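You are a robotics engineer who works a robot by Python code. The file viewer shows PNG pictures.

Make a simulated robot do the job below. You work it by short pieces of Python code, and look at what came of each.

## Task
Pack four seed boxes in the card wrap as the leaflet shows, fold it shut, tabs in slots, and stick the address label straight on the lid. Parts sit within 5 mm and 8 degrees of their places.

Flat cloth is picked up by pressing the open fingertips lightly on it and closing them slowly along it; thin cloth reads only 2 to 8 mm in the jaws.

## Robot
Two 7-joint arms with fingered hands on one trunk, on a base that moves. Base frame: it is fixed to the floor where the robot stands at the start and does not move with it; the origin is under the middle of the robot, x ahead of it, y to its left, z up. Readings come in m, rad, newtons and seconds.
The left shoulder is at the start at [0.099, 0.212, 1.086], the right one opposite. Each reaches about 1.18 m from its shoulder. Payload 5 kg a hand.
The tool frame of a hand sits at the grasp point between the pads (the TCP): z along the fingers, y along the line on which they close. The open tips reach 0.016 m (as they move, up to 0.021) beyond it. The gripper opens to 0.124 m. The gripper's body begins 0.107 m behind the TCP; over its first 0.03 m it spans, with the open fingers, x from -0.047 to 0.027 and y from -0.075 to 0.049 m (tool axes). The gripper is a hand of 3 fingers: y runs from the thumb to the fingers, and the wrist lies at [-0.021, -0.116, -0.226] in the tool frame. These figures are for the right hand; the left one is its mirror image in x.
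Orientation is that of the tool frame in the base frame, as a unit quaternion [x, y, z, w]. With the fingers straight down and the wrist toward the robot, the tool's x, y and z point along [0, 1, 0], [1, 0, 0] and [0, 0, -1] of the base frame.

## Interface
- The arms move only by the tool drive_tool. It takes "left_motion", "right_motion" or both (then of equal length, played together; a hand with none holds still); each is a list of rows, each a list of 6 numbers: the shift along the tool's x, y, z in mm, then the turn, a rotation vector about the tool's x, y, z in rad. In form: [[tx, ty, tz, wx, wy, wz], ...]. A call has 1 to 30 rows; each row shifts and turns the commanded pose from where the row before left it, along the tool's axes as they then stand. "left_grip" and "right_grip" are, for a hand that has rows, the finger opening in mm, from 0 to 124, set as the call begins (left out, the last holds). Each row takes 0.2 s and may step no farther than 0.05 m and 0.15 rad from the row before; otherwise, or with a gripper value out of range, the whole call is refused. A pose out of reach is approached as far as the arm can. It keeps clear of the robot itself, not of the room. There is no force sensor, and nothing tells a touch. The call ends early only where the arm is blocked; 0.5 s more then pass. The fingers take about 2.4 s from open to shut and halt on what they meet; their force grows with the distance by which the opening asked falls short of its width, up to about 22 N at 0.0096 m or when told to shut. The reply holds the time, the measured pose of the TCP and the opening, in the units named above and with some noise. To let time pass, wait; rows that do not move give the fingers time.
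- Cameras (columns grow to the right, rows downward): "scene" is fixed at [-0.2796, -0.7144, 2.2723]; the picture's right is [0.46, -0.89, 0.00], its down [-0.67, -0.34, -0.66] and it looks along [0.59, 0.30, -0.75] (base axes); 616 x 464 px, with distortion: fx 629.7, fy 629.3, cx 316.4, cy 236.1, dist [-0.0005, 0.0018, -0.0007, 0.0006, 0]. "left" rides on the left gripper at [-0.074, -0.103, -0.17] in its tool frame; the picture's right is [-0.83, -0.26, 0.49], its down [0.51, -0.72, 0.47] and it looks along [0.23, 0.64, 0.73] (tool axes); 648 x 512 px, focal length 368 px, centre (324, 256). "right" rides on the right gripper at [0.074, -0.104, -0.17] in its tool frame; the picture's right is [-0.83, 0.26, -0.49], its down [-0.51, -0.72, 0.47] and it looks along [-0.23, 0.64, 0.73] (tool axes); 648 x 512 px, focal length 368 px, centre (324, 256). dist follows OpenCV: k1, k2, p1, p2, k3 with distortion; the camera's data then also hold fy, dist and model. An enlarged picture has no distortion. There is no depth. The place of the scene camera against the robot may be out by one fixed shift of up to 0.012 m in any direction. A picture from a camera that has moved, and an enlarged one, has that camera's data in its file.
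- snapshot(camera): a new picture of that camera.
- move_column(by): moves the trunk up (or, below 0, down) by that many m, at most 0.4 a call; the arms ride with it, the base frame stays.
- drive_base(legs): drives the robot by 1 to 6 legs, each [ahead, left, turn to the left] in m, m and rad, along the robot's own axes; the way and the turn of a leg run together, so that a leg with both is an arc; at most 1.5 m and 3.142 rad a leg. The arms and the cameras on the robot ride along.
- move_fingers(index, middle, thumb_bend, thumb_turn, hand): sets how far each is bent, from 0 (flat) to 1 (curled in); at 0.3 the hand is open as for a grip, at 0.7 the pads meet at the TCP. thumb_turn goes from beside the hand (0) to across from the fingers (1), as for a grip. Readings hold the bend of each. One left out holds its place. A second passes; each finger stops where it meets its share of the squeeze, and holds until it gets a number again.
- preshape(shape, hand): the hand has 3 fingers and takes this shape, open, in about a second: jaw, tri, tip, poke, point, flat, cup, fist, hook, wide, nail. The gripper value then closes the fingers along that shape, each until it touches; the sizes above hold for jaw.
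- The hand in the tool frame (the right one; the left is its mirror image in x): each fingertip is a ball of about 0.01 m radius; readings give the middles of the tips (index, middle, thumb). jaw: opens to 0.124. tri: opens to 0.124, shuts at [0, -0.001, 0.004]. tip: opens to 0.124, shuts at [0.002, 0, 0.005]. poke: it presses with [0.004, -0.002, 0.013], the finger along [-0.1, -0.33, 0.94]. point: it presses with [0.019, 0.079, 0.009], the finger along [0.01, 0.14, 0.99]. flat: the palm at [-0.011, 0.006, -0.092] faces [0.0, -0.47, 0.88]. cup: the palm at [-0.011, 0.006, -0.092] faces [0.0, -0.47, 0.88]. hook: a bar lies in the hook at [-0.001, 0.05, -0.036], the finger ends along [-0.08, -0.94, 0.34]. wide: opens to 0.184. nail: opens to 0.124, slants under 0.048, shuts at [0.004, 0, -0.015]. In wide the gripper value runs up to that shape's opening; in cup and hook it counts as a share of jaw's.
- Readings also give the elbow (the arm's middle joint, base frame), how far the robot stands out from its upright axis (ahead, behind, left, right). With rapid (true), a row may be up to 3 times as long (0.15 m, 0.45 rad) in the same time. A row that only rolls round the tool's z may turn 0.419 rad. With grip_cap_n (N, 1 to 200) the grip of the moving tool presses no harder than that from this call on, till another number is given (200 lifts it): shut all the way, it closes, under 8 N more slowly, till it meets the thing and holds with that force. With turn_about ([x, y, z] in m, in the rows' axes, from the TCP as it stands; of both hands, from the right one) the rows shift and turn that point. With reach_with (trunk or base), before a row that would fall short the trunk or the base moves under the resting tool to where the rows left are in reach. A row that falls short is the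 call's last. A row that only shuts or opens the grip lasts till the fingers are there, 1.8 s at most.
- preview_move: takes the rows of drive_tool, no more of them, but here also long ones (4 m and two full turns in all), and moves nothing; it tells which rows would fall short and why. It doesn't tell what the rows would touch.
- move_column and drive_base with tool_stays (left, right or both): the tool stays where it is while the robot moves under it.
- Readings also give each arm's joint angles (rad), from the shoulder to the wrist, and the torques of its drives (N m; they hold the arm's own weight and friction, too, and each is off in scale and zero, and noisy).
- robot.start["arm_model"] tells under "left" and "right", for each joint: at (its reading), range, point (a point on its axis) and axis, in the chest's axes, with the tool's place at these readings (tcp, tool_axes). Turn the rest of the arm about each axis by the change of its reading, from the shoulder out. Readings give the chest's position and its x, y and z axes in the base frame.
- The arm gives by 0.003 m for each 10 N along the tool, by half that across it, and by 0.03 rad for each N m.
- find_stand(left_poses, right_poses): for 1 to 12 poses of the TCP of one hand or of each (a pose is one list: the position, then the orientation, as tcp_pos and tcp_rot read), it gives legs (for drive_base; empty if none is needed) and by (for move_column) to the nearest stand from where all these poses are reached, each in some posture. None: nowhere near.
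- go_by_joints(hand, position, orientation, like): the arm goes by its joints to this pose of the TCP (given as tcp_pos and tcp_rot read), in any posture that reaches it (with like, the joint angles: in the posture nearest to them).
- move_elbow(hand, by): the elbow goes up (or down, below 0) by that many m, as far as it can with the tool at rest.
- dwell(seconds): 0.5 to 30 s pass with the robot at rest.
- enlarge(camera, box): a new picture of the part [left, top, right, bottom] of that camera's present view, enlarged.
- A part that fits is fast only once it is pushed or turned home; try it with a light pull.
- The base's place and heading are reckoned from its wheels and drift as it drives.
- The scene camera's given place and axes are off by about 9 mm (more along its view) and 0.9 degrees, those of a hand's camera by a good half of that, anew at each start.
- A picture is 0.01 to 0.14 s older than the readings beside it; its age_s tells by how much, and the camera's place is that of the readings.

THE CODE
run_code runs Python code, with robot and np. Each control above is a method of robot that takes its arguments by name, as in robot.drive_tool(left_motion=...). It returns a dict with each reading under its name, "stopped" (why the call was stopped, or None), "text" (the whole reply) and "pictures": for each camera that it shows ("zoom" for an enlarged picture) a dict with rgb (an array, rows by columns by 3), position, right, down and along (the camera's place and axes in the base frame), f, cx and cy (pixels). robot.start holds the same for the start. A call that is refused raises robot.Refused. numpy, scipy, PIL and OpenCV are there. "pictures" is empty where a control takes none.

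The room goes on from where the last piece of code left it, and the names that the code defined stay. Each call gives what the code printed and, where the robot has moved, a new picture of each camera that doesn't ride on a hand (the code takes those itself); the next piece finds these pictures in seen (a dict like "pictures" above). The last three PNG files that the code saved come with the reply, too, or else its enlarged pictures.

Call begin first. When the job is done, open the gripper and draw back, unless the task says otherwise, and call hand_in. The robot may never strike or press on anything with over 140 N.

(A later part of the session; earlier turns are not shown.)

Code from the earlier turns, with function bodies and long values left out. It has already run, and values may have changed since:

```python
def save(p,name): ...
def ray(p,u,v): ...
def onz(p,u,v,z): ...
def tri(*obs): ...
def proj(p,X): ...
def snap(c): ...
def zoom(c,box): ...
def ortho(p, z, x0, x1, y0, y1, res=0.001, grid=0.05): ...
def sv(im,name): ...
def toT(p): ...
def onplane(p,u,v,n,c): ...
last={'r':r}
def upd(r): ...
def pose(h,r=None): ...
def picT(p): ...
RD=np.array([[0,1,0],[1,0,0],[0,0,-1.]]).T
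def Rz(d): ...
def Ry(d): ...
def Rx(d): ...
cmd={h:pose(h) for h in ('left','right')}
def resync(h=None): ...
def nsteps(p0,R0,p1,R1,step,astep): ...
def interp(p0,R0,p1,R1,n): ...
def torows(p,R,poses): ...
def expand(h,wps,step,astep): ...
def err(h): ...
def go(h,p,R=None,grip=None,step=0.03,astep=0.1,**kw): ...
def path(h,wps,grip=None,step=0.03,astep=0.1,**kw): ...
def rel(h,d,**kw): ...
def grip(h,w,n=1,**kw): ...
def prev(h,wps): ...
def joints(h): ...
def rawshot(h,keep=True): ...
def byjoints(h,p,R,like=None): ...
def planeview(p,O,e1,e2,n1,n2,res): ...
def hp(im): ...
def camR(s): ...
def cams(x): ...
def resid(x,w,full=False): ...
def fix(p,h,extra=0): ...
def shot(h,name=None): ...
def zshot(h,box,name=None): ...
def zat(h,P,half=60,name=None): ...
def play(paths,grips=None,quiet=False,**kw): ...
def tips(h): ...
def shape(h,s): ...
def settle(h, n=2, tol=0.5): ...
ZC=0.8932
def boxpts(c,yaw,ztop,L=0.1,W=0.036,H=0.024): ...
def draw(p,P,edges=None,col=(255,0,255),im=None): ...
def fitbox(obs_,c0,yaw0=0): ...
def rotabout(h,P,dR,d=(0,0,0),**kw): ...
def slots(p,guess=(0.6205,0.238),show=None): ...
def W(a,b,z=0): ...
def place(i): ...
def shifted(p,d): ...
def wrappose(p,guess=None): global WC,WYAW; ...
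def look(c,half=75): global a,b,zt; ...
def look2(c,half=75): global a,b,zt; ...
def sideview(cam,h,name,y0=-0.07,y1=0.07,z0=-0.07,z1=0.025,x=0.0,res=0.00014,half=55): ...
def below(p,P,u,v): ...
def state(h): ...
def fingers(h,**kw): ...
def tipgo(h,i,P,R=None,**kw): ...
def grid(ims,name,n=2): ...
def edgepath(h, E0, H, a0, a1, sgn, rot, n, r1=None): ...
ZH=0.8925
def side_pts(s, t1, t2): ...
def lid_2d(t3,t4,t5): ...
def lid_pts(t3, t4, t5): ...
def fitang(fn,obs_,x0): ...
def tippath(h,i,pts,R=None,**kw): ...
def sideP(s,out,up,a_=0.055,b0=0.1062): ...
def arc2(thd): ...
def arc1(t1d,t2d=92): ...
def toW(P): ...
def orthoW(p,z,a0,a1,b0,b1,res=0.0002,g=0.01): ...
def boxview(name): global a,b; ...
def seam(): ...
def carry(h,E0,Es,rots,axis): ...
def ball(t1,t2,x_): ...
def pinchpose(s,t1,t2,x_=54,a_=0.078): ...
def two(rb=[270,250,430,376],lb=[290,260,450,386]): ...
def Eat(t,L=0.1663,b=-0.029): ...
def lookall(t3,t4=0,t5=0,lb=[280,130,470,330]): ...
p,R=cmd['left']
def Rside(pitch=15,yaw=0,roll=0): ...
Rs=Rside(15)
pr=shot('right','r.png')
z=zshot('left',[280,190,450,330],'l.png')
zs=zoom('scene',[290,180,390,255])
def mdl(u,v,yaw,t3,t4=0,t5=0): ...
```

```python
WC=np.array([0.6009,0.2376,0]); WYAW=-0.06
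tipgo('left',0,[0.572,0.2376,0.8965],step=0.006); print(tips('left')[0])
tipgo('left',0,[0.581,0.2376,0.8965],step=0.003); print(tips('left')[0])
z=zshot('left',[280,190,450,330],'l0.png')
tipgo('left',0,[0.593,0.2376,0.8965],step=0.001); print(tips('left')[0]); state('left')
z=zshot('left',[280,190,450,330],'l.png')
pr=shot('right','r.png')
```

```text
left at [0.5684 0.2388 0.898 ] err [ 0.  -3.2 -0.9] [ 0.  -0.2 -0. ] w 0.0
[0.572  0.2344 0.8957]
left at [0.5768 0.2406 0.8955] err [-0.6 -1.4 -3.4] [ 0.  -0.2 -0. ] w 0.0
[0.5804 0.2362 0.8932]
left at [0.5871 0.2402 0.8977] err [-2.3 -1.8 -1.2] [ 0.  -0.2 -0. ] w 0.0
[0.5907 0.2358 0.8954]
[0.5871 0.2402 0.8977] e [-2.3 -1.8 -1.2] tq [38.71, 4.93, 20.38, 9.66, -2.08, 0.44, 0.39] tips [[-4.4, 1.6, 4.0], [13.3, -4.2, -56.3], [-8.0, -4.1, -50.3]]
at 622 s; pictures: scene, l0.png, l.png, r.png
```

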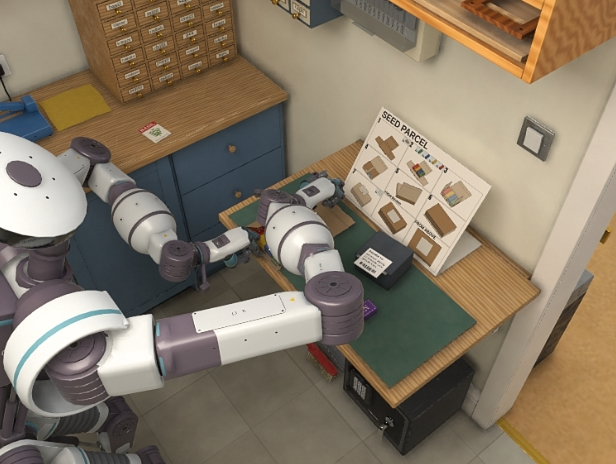

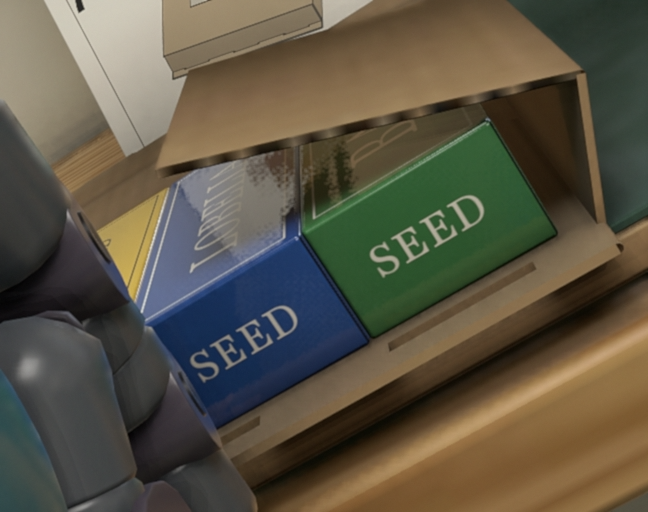

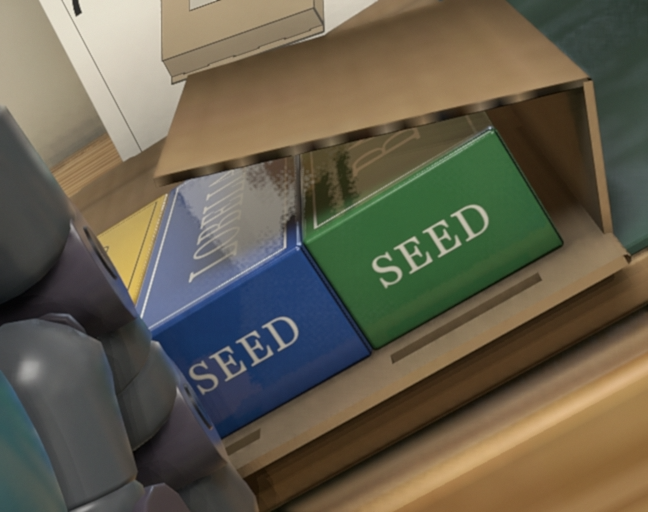

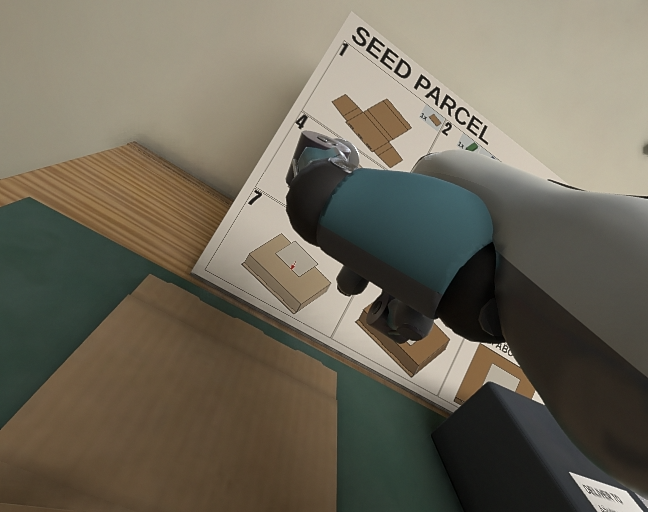

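```python
x=fitang(mdl,[(pr,0,(150,274)),(pr,1,(336,371)),(z,2,(626,256)),(z,3,(391,358)),(z,4,(539,277))],[0.6,0.234,0.7,3])
rel('left',[0.003,0,0],step=0.001); print(tips('left')[0])
rel('left',[-0.006,0,0],step=0.002)
rel('left',[0,-0.027,0],step=0.006); print(tips('left')[0])
rel('left',[0.003,0,0],step=0.001); print(tips('left')[0]); state('left')
z=zshot('left',[280,190,450,330],'l.png')
zr=zshot('right',[130,230,360,412],'r.png')
```

```text
angles [0.6094 0.2375 0.1106 2.4422] res mm [ 0.3 -0.2 -0.3  0.1 -0.3 -0.2  0.2  0.5  0.4  0. ]
left at [0.5923 0.2398 0.8984] err [-0.1 -2.2 -0.5] [ 0.  -0.2 -0. ] w 0.0
[0.5961 0.2349 0.8959]
left at [0.5861 0.2408 0.8963] err [-0.3 -1.2 -2.6] [ 0.  -0.2 -0. ] w 0.0
left at [0.584  0.2133 0.8967] err [-2.3 -1.7 -2.2] [ 0.  -0.2 -0. ] w 0.0
[0.5867 0.2095 0.8934]
left at [0.5874 0.2132 0.8965] err [-2.  -1.8 -2.4] [ 0.  -0.2 -0. ] w 0.0
[0.5901 0.2094 0.8932]
[0.5874 0.2132 0.8965] e [-2.  -1.8 -2.4] tq [39.02, 3.96, 20.4, 9.99, -2.13, 0.56, 0.33] tips [[-3.8, 0.3, 4.2], [13.3, -4.2, -56.3], [-8.6, -4.8, -50.3]]
at 627 s; pictures: scene, l.png, r.png
```

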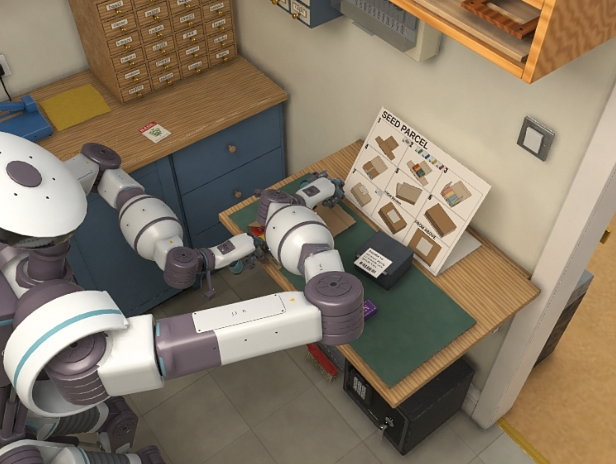

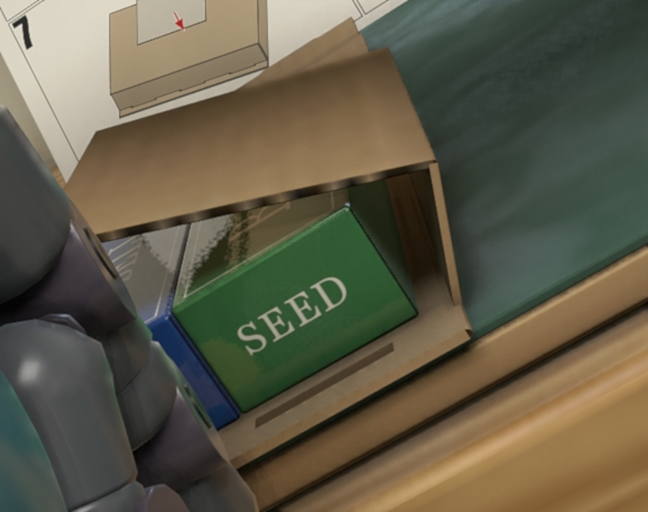

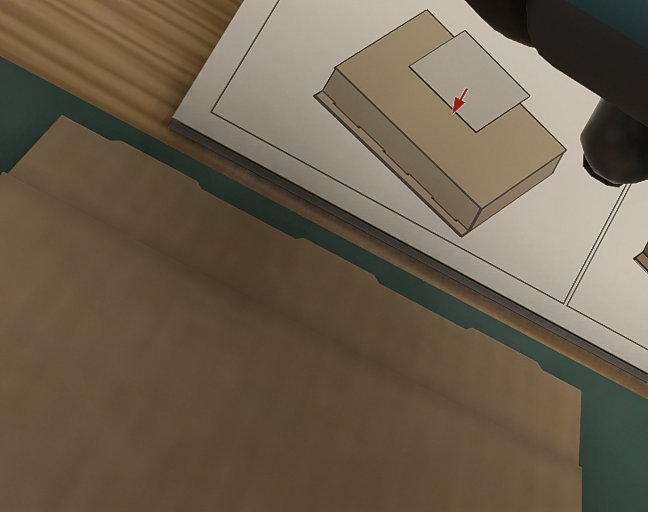

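```python
x=fitang(mdl,[(zr,0,(62,115)),(zr,1,(581,391)),(z,1,(352,17)),(z,2,(470,330)),(z,3,(256,421)),(z,4,(394,346))],[0.6,0.234,0.7,3])
WC=np.array([x[0],x[1],0]); WYAW=x[2]; ax=Rz(WYAW)@np.array([0,-1,0.])
print('left tip W',toW(tips('left')[0]))
print(last['r']['right_fingertips'])
tb=np.array([0.003,0.0322,-0.0145])
def holdpose(t,pitch,L=0.1663,b=-0.027,e=(-0.0047,0.0096)):
    R=Rz(WYAW)@Ry(-pitch)@RD
    return Eat(t,L,b)-R@(tb+np.array([0,e[0],e[1]])),R
for t,pt in ((2.5,8),(20,20),(40,32),(60,42),(75,48)): 
    p,R=holdpose(t,pt); print(t,pt,p,'wrist',p+R@[-0.021,-0.116,-0.226],'cam',p+R@[0.074,-0.104,-0.17])
print(prev('right',[holdpose(t,pt) for t,pt in ((2.5,8),(20,20),(40,32),(60,42),(75,48))]))
joints('right')
```

```text
angles [ 0.6128  0.2377 -0.0033  2.5912] res mm [ 0.9  0.3 -0.3 -0.7 -0.3  0.6 -0.   0.1  0.3  1.1  0.7  0.4]
left tip W [-0.0227 -0.0283  0.8932]
[[0.0032, 0.0322, -0.0145], [-0.0131, -0.004, -0.0566], [0.0511, 0.0524, -0.0652]]
2.5 8 [0.8629 0.2077 0.8911] wrist [0.7165 0.1867 1.0987] cam [0.7362 0.2817 1.0449]
20 20 [0.8554 0.2077 0.9354] wrist [0.6691 0.1867 1.1081] cam [0.6995 0.2817 1.0595]
40 32 [0.8299 0.2077 0.9807] wrist [0.6118 0.1867 1.1109] cam [0.6517 0.2817 1.0697]
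60 42 [0.7893 0.2077 1.0145] wrist [0.5518 0.1867 1.1048] cam [0.5982 0.2817 1.0712]
75 48 [0.7516 0.2077 1.0294] wrist [0.506  0.1867 1.0944] cam [0.5556 0.2817 1.0659]
every row is in reach
right fingertips at the last pose, as now bent (base frame): [[0.784, -0.12, 1.062], [0.727, -0.112, 1.064], [0.781, -0.066, 1.111]]
right [1.997, 0.459, -1.878, 1.773, 0.297, -1.237, 1.763] elbow [ 0.4921 -0.2233  1.2438]
at 627 s; pictures: scene
```

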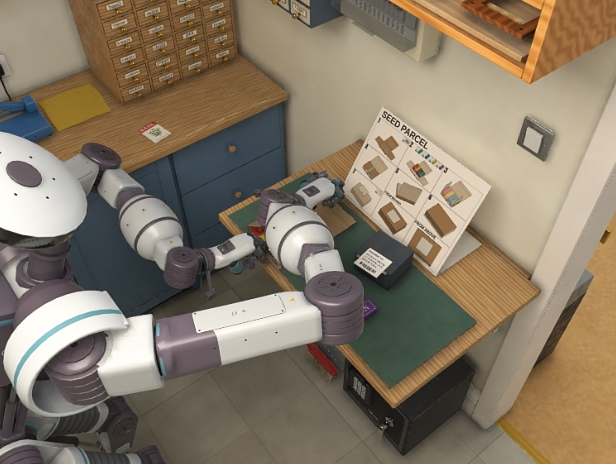

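```python
rel('left',[0.003,0,0.001],step=0.001); print('left tip W',toW(tips('left')[0]))
Rh=Rz(WYAW)@Ry(-8)@RD
tipgo('right',0,W(0.292,-0.029,0.945),Rh,step=0.012,astep=0.05); print(toW(tips('right')[0]))
tipgo('right',0,W(0.291,-0.029,0.918),Rh,step=0.005); print(toW(tips('right')[0]))
tipgo('right',0,W(0.291,-0.029,0.9095),Rh,step=0.002); print(toW(tips('right')[0])); state('right')
zr=zshot('right',[285,230,425,340],'r.png')
zs=zoom('scene',[315,185,375,235]); save(zs,'s.png')
zl=zat('left',tips('right')[0],40,'l.png')
```

```text
left at [0.5908 0.2133 0.8985] err [-1.6 -1.7 -1.4] [ 0.  -0.2 -0. ] w 0.0
left tip W [-0.0194 -0.0282  0.8952]
right at [0.8756 0.2079 0.9264] err [0.7 2.5 0.2] [-0.1  0.2  0.1] w 0.0575
[ 0.2927 -0.0264  0.9451]
right at [0.8756 0.2072 0.8997] err [1.7 1.7 0.5] [-0.1  0.2  0.1] w 0.0575
[ 0.2928 -0.0272  0.9184]
right at [0.8754 0.2084 0.8905] err [ 1.5  2.9 -0.2] [-0.1  0.2 -0. ] w 0.0575
[ 0.2925 -0.026   0.9092]
[0.8754 0.2084 0.8905] e [ 1.5  2.9 -0.2] tq [45.79, 0.74, 16.95, -2.22, -0.7, 0.6, 0.26] tips [[3.2, 32.2, -14.5], [-13.1, -4.0, -56.6], [50.9, 52.4, -64.9]]
at 633 s; pictures: scene, r.png, s.png, l.png
```

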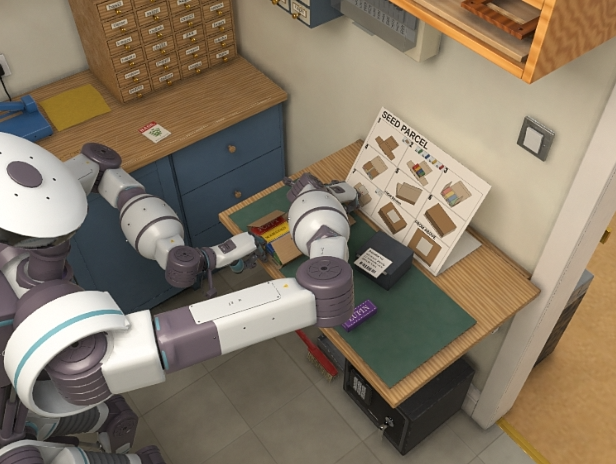

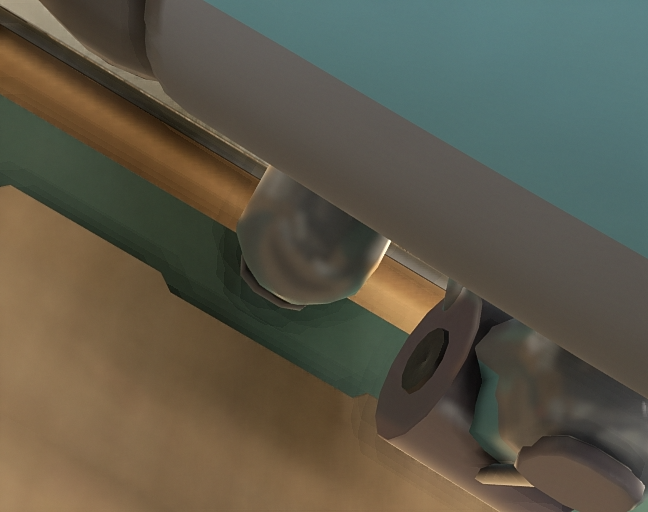

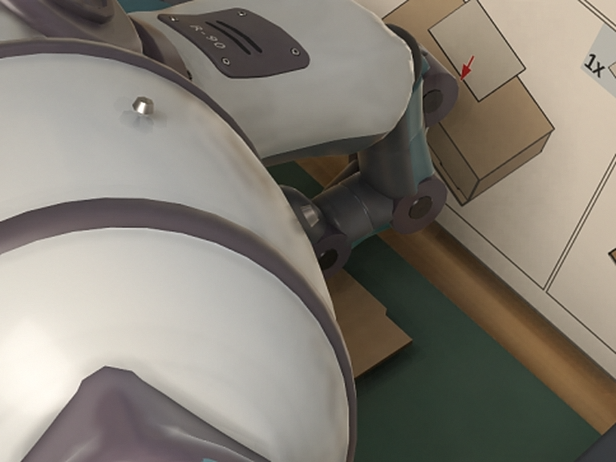

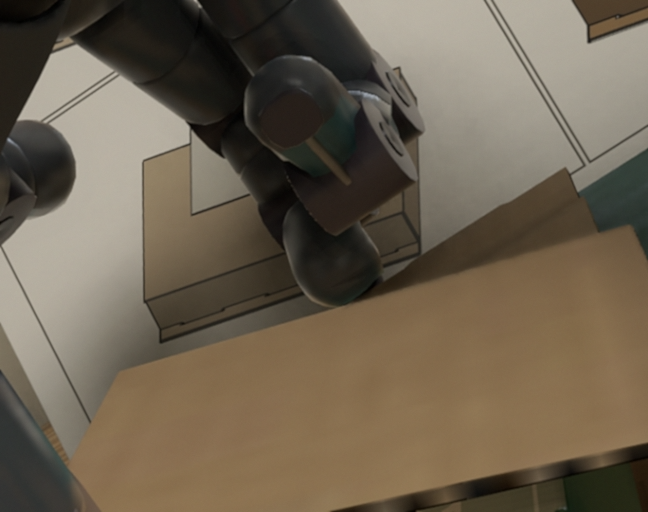

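```python
rel('right',[0,0,-0.0017],step=0.001); print(toW(tips('right')[0]))
rel('right',[-0.0095,0,0],step=0.0012); print(toW(tips('right')[0])); state('right')
zr=zshot('right',[285,230,425,340],'r0.png')
rel('right',[-0.004,0,0.005],step=0.001); print(toW(tips('right')[0])); state('right'); state('left')
zr=zshot('right',[285,230,425,340],'r.png')
zl=zat('left',tips('right')[0],40,'l.png')
```

```text
right at [0.8754 0.207  0.8882] err [ 1.5  1.5 -0.8] [-0.1  0.2 -0. ] w 0.0576
[ 0.2925 -0.0275  0.9069]
right at [0.8639 0.2079 0.8887] err [-0.5  2.4 -0.3] [-0.1  0.2 -0. ] w 0.0576
[ 0.281  -0.0265  0.9074]
[0.8639 0.2079 0.8887] e [-0.5  2.4 -0.3] tq [45.0, 0.34, 17.04, -1.6, -0.77, 0.5, 0.31] tips [[3.2, 32.2, -14.5], [-13.1, -4.0, -56.6], [51.2, 51.8, -64.2]]
right at [0.8615 0.2068 0.8939] err [ 1.1  1.3 -0.1] [-0.1  0.2 -0. ] w 0.0576
[ 0.279  -0.0283  0.9122]
[0.8615 0.2068 0.8939] e [ 1.1  1.3 -0.1] tq [45.12, 0.15, 16.71, -0.6, -0.4, 0.46, 0.29] tips [[2.6, 32.4, -14.0], [-13.1, -4.0, -56.6], [51.2, 51.8, -64.2]]
[0.5904 0.2131 0.8985] e [-2.  -1.9 -1.4] tq [37.9, 4.05, 20.13, 9.87, -2.2, 0.35, 0.48] tips [[-5.8, -0.5, 3.9], [13.3, -4.2, -56.3], [-8.6, -4.8, -50.3]]
at 637 s; pictures: scene, r0.png, r.png, l.png
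```

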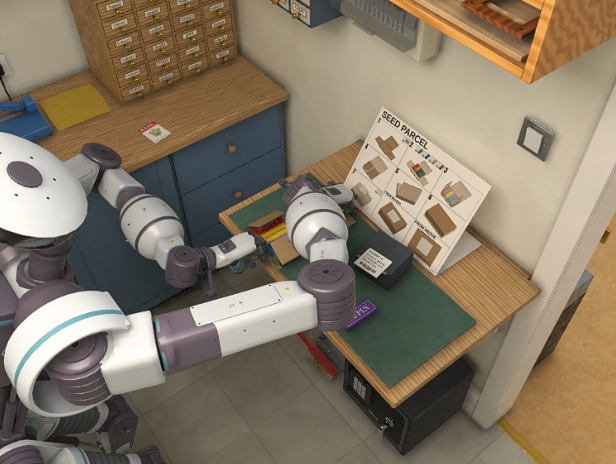

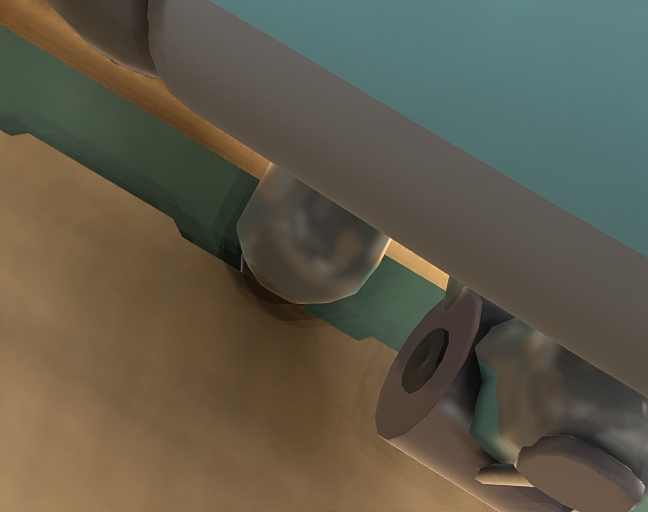

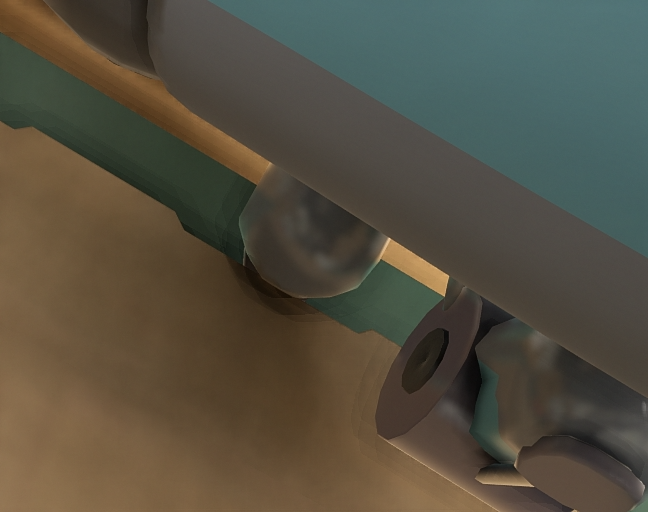

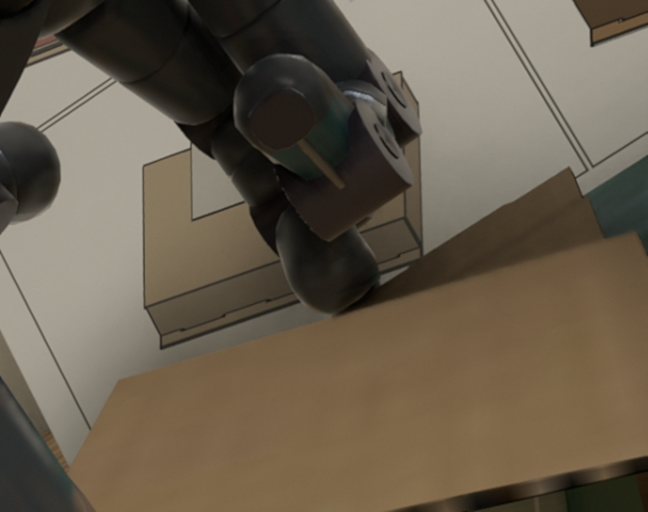

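```python
LS={'t':3.3,'L':0.1663,'pt':8.0}
def pitch_of(t): return np.interp(t,[3.3,20,40,60,75,90],[8,20,32,42,48,50])
def liftto(t1,dt=4,want=1.8):
    while LS['t']<t1-1e-6:
        t0=LS['t']; t=min(t1,t0+dt)
        d=last['r']['right_fingertips'][0][1]*1000-32.2
        dL=float(np.clip(0.6*(d-want),-0.9,0.9))/1000
        n=4; ts=np.linspace(t0,t,n+1)[1:]
        Es=[Eat(tt,LS['L']+dL*(k+1)/n,-0.027) for k,tt in enumerate(ts)]
        ps_=carry('right',Eat(t0,LS['L'],-0.027),Es,[pitch_of(tt)-LS['pt'] for tt in ts],ax)
        play({'right':ps_},quiet=True)
        LS.update(t=t,L=LS['L']+dL,pt=pitch_of(t))
        print('t %.1f L %.1f'%(t,LS['L']*1000),'Rtip',np.round(np.array(last['r']['right_fingertips'][0])*1000,1),'Ltip',np.round(np.array(last['r']['left_fingertips'][0])*1000,1),'e',np.round(err('right')[0],1),'Lw',np.round(toW(tips('left')[0]),4))
liftto(24)
pr,zl=lookall(23,lb=[280,110,490,330])
zr=zshot('right',[305,240,405,320],'r2.png')
```

```text
t 7.3 L 165.4 Rtip [  2.6  32.4 -14. ] Ltip [-5.2  0.6  4.5] e [1.6 0.6 0.5] Lw [-0.0182 -0.0314  0.8948]
t 11.3 L 164.5 Rtip [  2.6  33.9 -14.1] Ltip [-3.8  1.6  4. ] e [2.  2.7 0.4] Lw [-0.0178 -0.0298  0.8957]
t 15.3 L 164.4 Rtip [  2.8  33.3 -13.9] Ltip [-4.6  0.5  3. ] e [ 1.6  0.5 -0.4] Lw [-0.0188 -0.0304  0.8959]
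t 19.3 L 164.0 Rtip [  2.9  31.6 -13.9] Ltip [-3.6  1.3  3.3] e [1.  2.2 0.5] Lw [-0.018  -0.0295  0.8961]
t 23.3 L 163.1 Rtip [  2.9  31.6 -13.9] Ltip [-3.6  1.3  3.3] e [ 1.4  0.8 -0.2] Lw [-0.018  -0.0296  0.896 ]
t 24.0 L 162.2 Rtip [  2.9  31.6 -13.9] Ltip [-3.6  1.3  3.3] e [-0.1  3.2 -0.4] Lw [-0.018  -0.0296  0.896 ]
at 644 s; pictures: scene, l.png, s.png, r2.png
```

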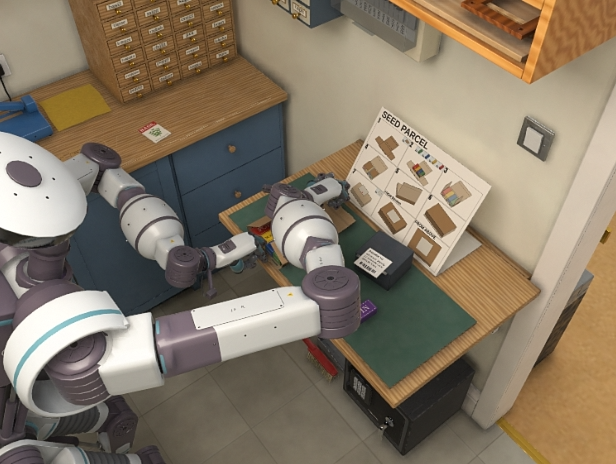

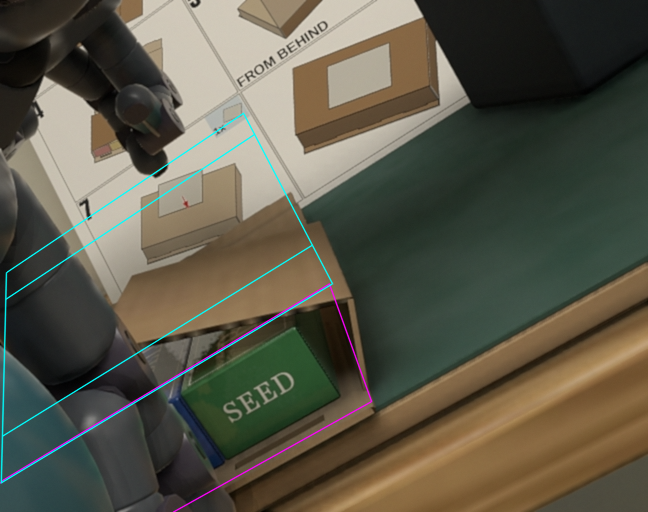

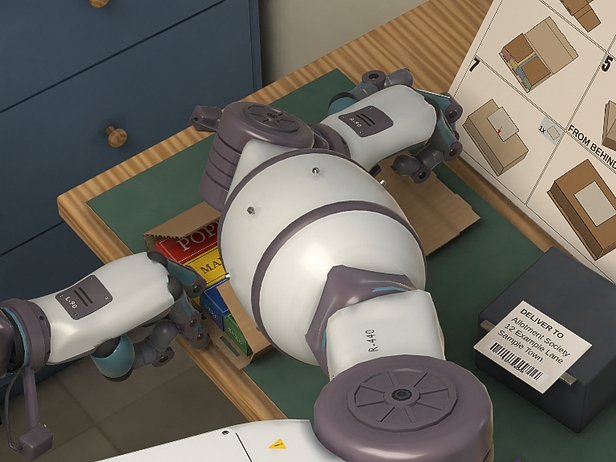

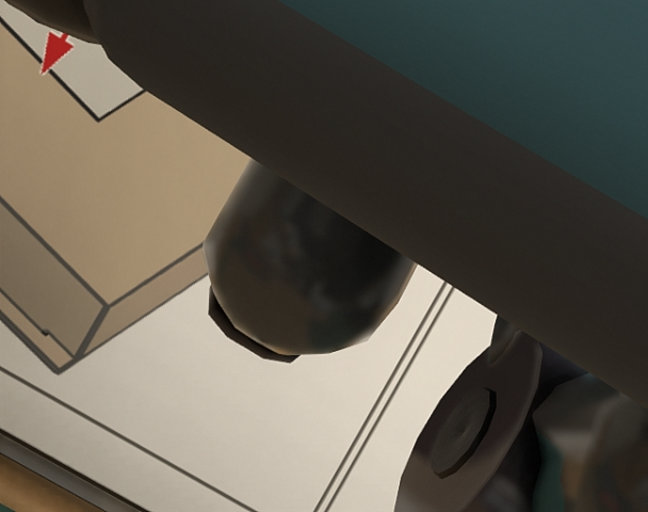

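```python
tipgo('right',0,W(0.292,-0.029,0.945),Rh,step=0.012,astep=0.05,quiet=True)
tipgo('right',0,W(0.291,-0.029,0.918),Rh,step=0.005,quiet=True)
tipgo('right',0,W(0.291,-0.029,0.9078),Rh,step=0.002); print(toW(tips('right')[0])); state('right')
zr=zshot('right',[285,230,425,340],'r0.png')
rel('right',[-0.0095,0,0],step=0.0012); print(toW(tips('right')[0])); state('right')
rel('right',[-0.004,0,0.004],step=0.001); print(toW(tips('right')[0])); state('right'); state('left')
zr=zshot('right',[305,240,405,320],'r.png')
zl=zat('left',tips('right')[0],40,'l.png')
```

```text
right at [0.8755 0.2066 0.8895] err [ 1.   0.8 -0.1] [-0. -0. -0.] w 0.0574
[ 0.292  -0.0282  0.9077]
[0.8755 0.2066 0.8895] e [ 1.   0.8 -0.1] tq [46.52, 1.64, 16.97, -1.91, -0.79, 0.56, 0.27] tips [[2.9, 31.6, -13.9], [-13.1, -4.0, -56.6], [50.8, 51.8, -65.0]]
right at [0.8661 0.2079 0.89  ] err [1.1 2.1 0.4] [-0.1 -0.1 -0. ] w 0.0577
[ 0.2842 -0.0271  0.9078]
[0.8661 0.2079 0.89  ] e [1.1 2.1 0.4] tq [45.15, 1.16, 17.05, -1.32, -0.58, 0.48, 0.28] tips [[2.6, 33.1, -13.2], [-13.1, -4.0, -56.6], [50.8, 51.8, -65.0]]
right at [0.8627 0.2081 0.8939] err [1.8 2.4 0.3] [-0. -0. -0.] w 0.0577
[ 0.2808 -0.0269  0.9116]
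[0.8627 0.2081 0.8939] e [1.8 2.4 0.3] tq [44.88, 0.59, 16.34, -0.83, -0.38, 0.49, 0.2] tips [[2.6, 33.1, -13.2], [-13.1, -4.0, -56.6], [50.8, 51.8, -65.0]]
[0.5908 0.2125 0.8979] e [-1.6 -2.5 -2. ] tq [39.37, 3.29, 21.65, 9.33, -2.11, 0.27, 0.32] tips [[-4.9, -0.5, 4.4], [13.3, -4.2, -56.3], [-8.3, -4.7, -48.9]]
at 653 s; pictures: scene, r0.png, r.png, l.png
```

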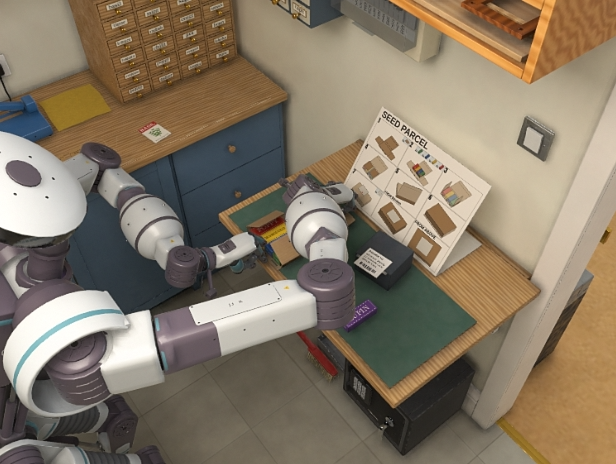

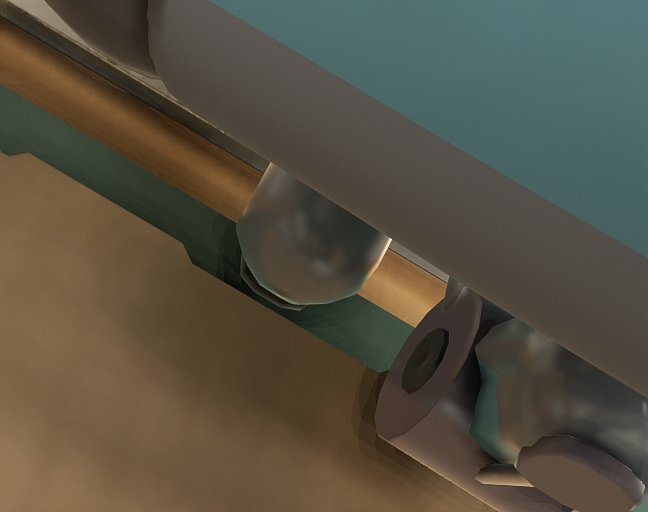

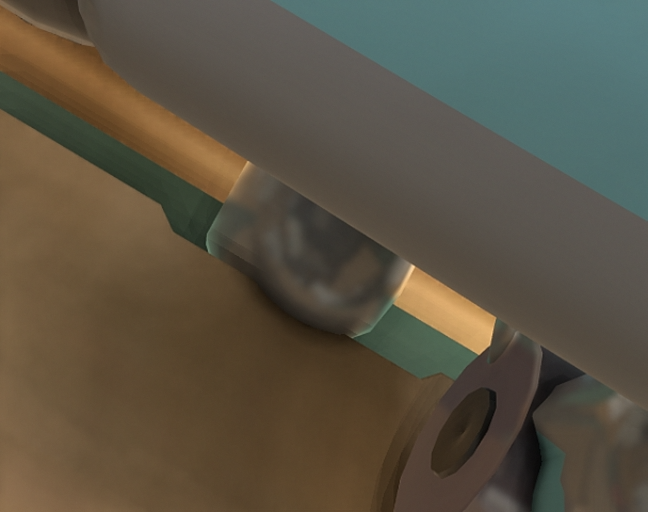

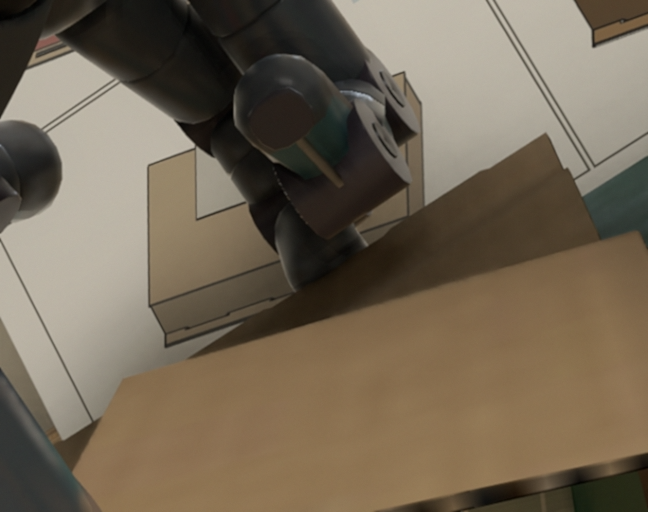

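```python
def arc_shift(dt,dL,n):
    # carry the contact point (ball front) round hinge 3, no hand rotation
    global EC
    r=np.hypot(EC[0]-0.1105,EC[1]-ZH); t=np.arctan2(EC[1]-ZH,EC[0]-0.1105)
    p0,R0=cmd['right']; out=[]
    for k in range(1,n+1):
        tt=t+np.radians(dt)*k/n; rr=r+dL*k/n
        e=np.array([0.1105+rr*np.cos(tt),ZH+rr*np.sin(tt)])
        out.append((p0+W(e[0],0,e[1])-W(EC[0],0,EC[1]),R0))
    play({'right':out},quiet=True); EC=e
    print('t %.1f r %.1f'%(np.degrees(tt),rr*1000),'Rtip',np.round(np.array(last['r']['right_fingertips'][0])*1000,1),'Ltip',np.round(np.array(last['r']['left_fingertips'][0])*1000,1),'e',np.round(err('right')[0],1),'Lw',np.round(toW(tips('left')[0]),4))
EC=np.array([0.2712,0.908])
arc_shift(2,-0.0012,3)
arc_shift(14,-0.002,14)
pr,zl=lookall(21,lb=[280,110,490,330])
zr=zshot('right',[305,240,405,320],'r2.png')
```

```text
t 7.5 r 160.2 Rtip [  2.8  34.2 -14.5] Ltip [-5.2  1.3  4.4] e [1.  3.6 0.7] Lw [-0.0179 -0.0293  0.8945]
t 21.5 r 158.2 Rtip [  2.9  35.  -13.6] Ltip [-3.6  1.1  4.7] e [2.3 3.5 0.8] Lw [-0.0188 -0.0284  0.8941]
at 657 s; pictures: scene, l.png, s.png, r2.png
```

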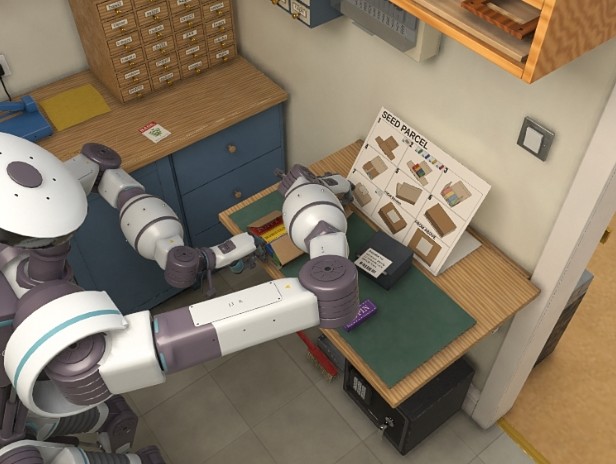

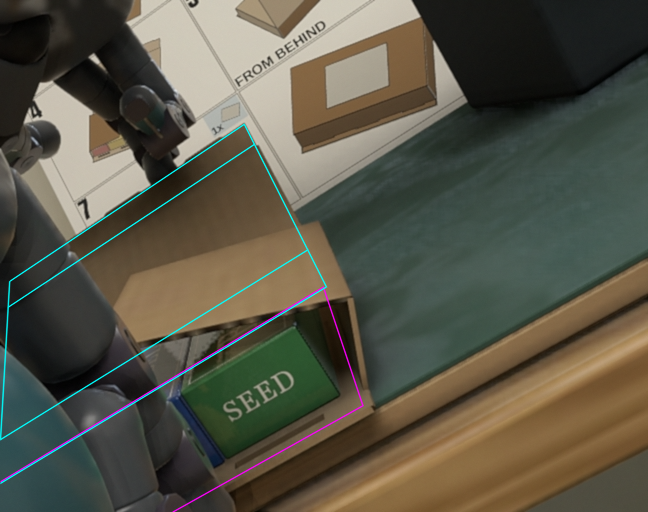

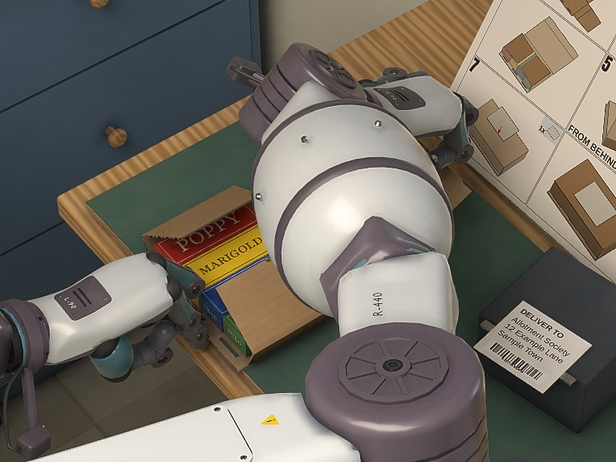

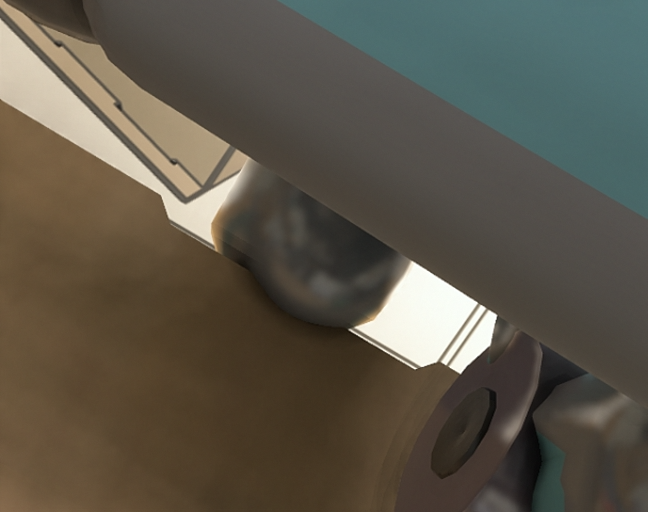

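```python
arc_shift(13,-0.0015,13)
arc_shift(13,-0.0015,13)
pr,zl=lookall(47,lb=[260,80,510,330])
zr=zshot('right',[305,240,405,320],'r2.png')
```

```text
t 34.5 r 156.7 Rtip [  2.9  35.  -13.6] Ltip [-3.6  1.1  4.7] e [1.2 2.2 2.3] Lw [-0.0186 -0.0283  0.8942]
t 47.5 r 155.2 Rtip [  3.1  33.5 -13.8] Ltip [-5.2  0.4  3.6] e [-1.1  2.3  0.3] Lw [-0.0184 -0.0296  0.8955]
at 663 s; pictures: scene, l.png, s.png, r2.png
```

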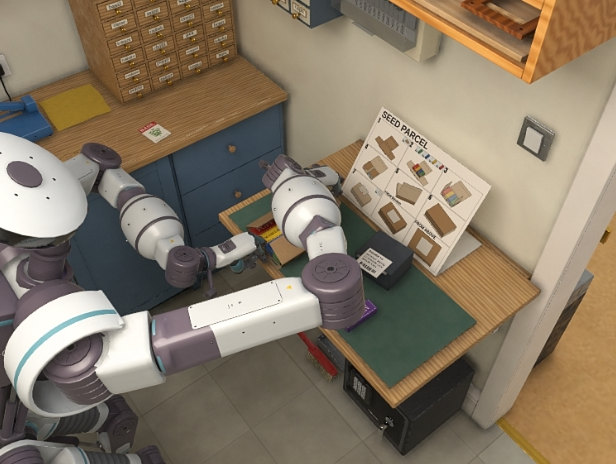

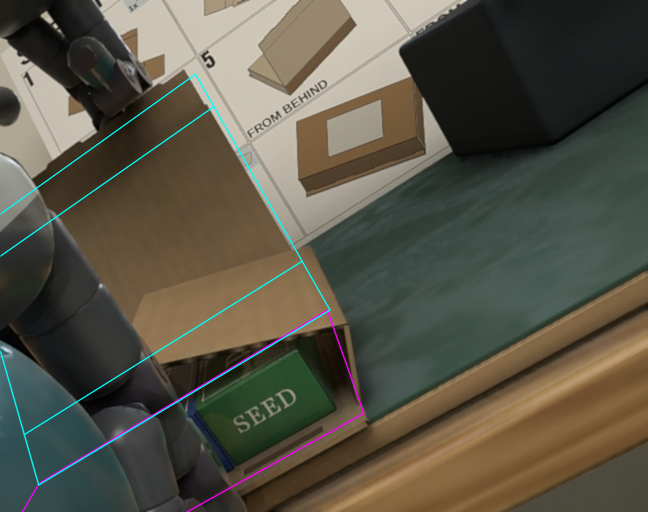

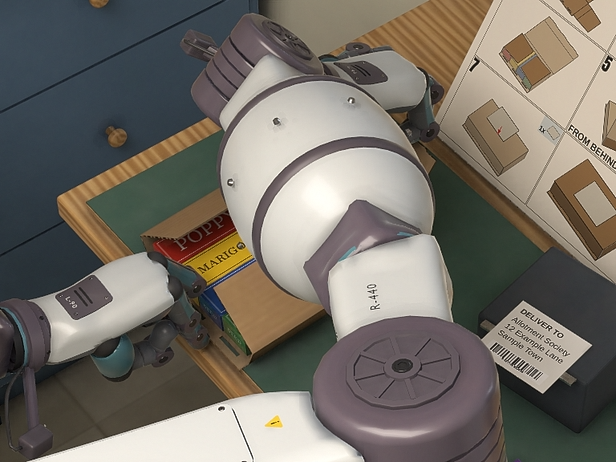

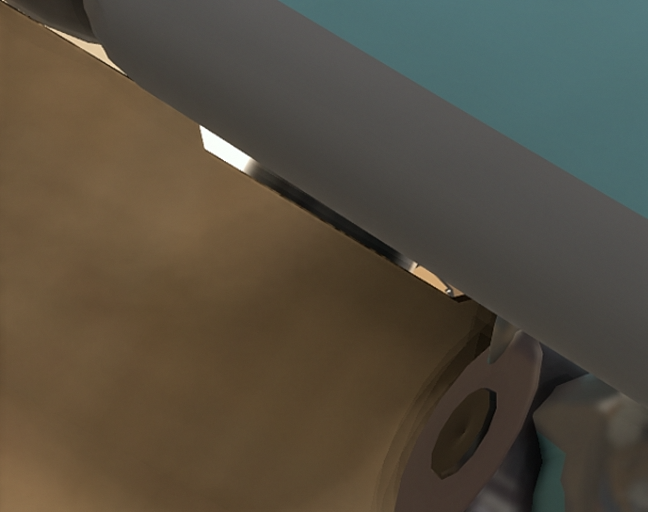

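```python
def arc_rigid(h,dt,n,piv=(0.1105,ZH),frac=1.0,dr=0.0,i=0):
    p0,R0=cmd[h]; B=p0+R0@np.array(last['r'][h+'_fingertips'][i]); Bw=toW(B)
    r=np.hypot(Bw[0]-piv[0],Bw[2]-piv[1]); t=np.arctan2(Bw[2]-piv[1],Bw[0]-piv[0])
    Es=[];rots=[]
    for k in range(1,n+1):
        tt=t+np.radians(dt)*k/n; rr=r+dr*k/n
        Es.append(W(piv[0]+rr*np.cos(tt),Bw[1],piv[1]+rr*np.sin(tt))); rots.append(dt*frac*k/n)
    play({h:carry(h,B,Es,rots,ax)},quiet=True)
    print('ball t %.1f r %.1f'%(np.degrees(tt),rr*1000),'Rtip',np.round(np.array(last['r']['right_fingertips'][0])*1000,1),'Ltip',np.round(np.array(last['r']['left_fingertips'][0])*1000,1),'e',np.round(err(h)[0],1),'Lw',np.round(toW(tips('left')[0]),4))
arc_rigid('right',14,14,dr=-0.002)
arc_rigid('right',14,14,dr=-0.001)
pr,zl=lookall(78,lb=[200,40,520,330])
```

```text
ball t 60.3 r 161.7 Rtip [  3.1  33.5 -13.8] Ltip [-4.9  0.3  4. ] e [1.4 3.6 0.5] Lw [-0.0182 -0.0293  0.8951]
ball t 74.3 r 160.7 Rtip [  2.6  31.9 -14.3] Ltip [-4.3  1.3  4.1] e [-0.2  3.3  1.1] Lw [-0.0173 -0.0288  0.8955]
at 669 s; pictures: scene, r.png, l.png, s.png
```

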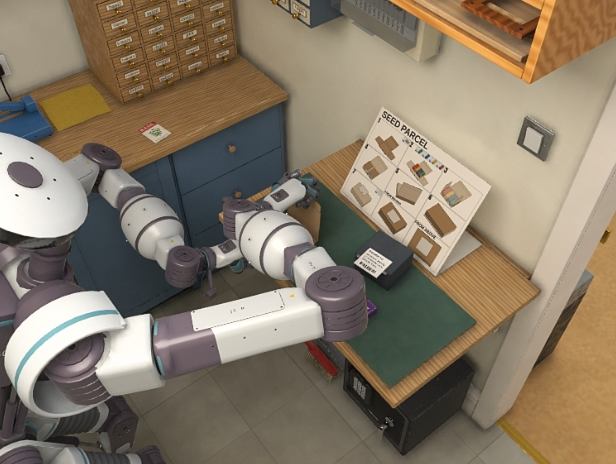

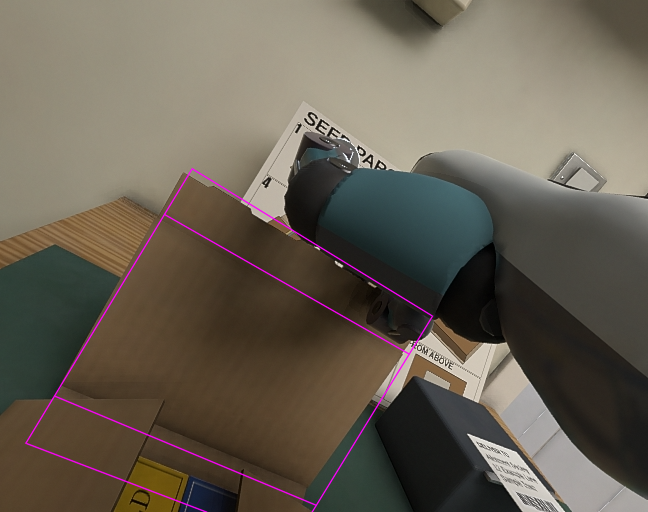

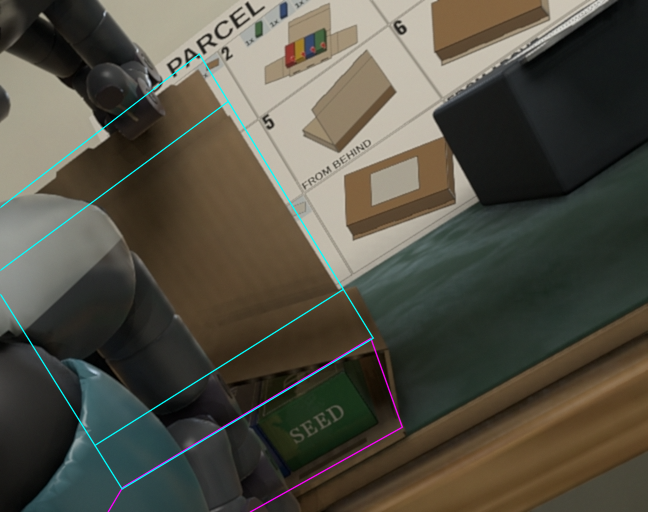

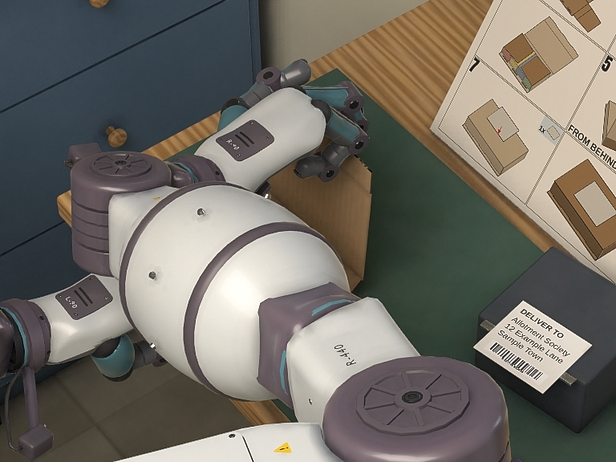

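```python
arc_rigid('right',14,14,frac=0.3,dr=-0.001)
pr,zl=lookall(72,24,4,lb=[200,40,520,330])
```

```text
ball t 88.8 r 158.8 Rtip [  2.6  31.9 -14.3] Ltip [-4.3  1.3  4.1] e [0.5 3.7 0.7] Lw [-0.0174 -0.0286  0.8955]
at 672 s; pictures: scene, r.png, l.png, s.png
```

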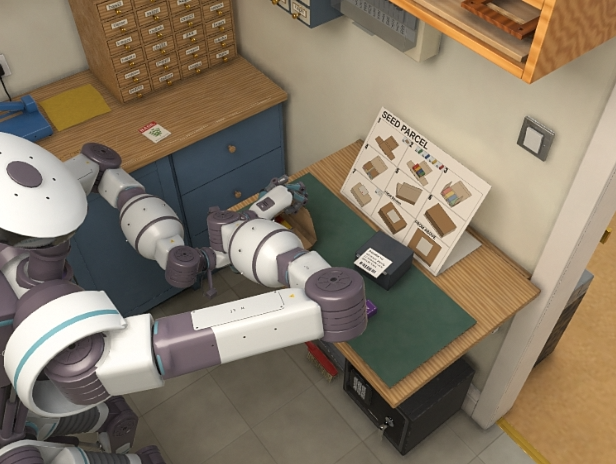

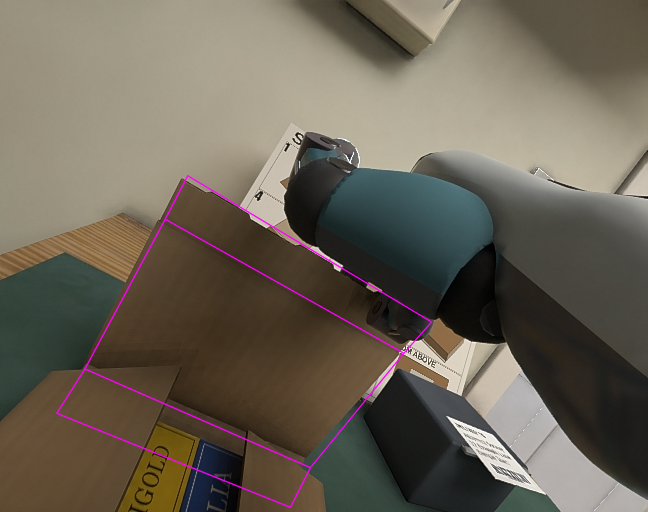

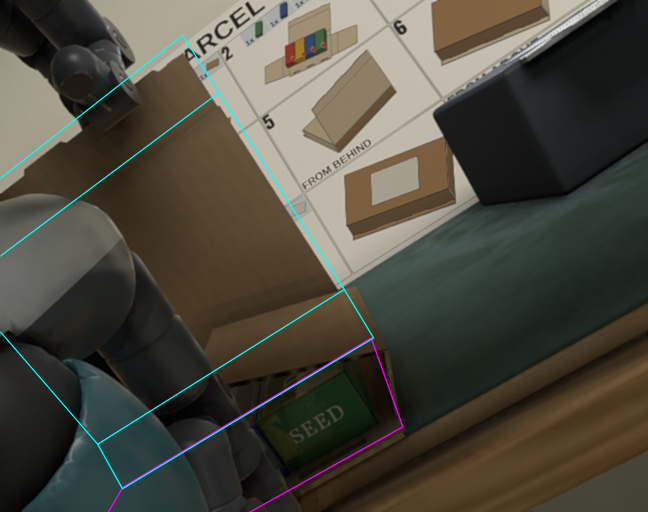

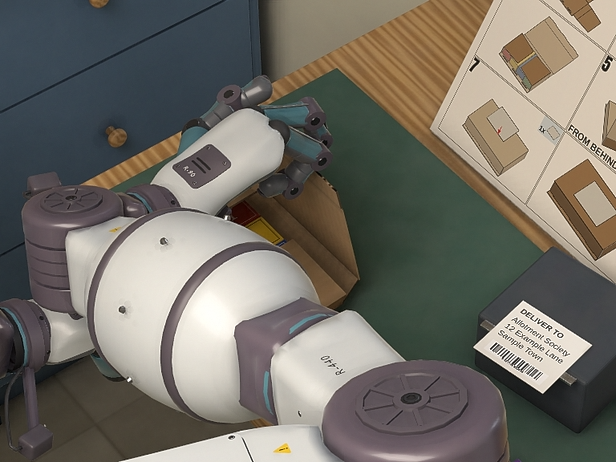

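```python
za=zshot('right',[130,165,230,244],'a.png'); zb=zshot('right',[220,400,360,511],'b.png'); zc=zshot('left',[270,50,400,153],'c.png')
```

```text
at 672 s; pictures: a.png, b.png, c.png
```

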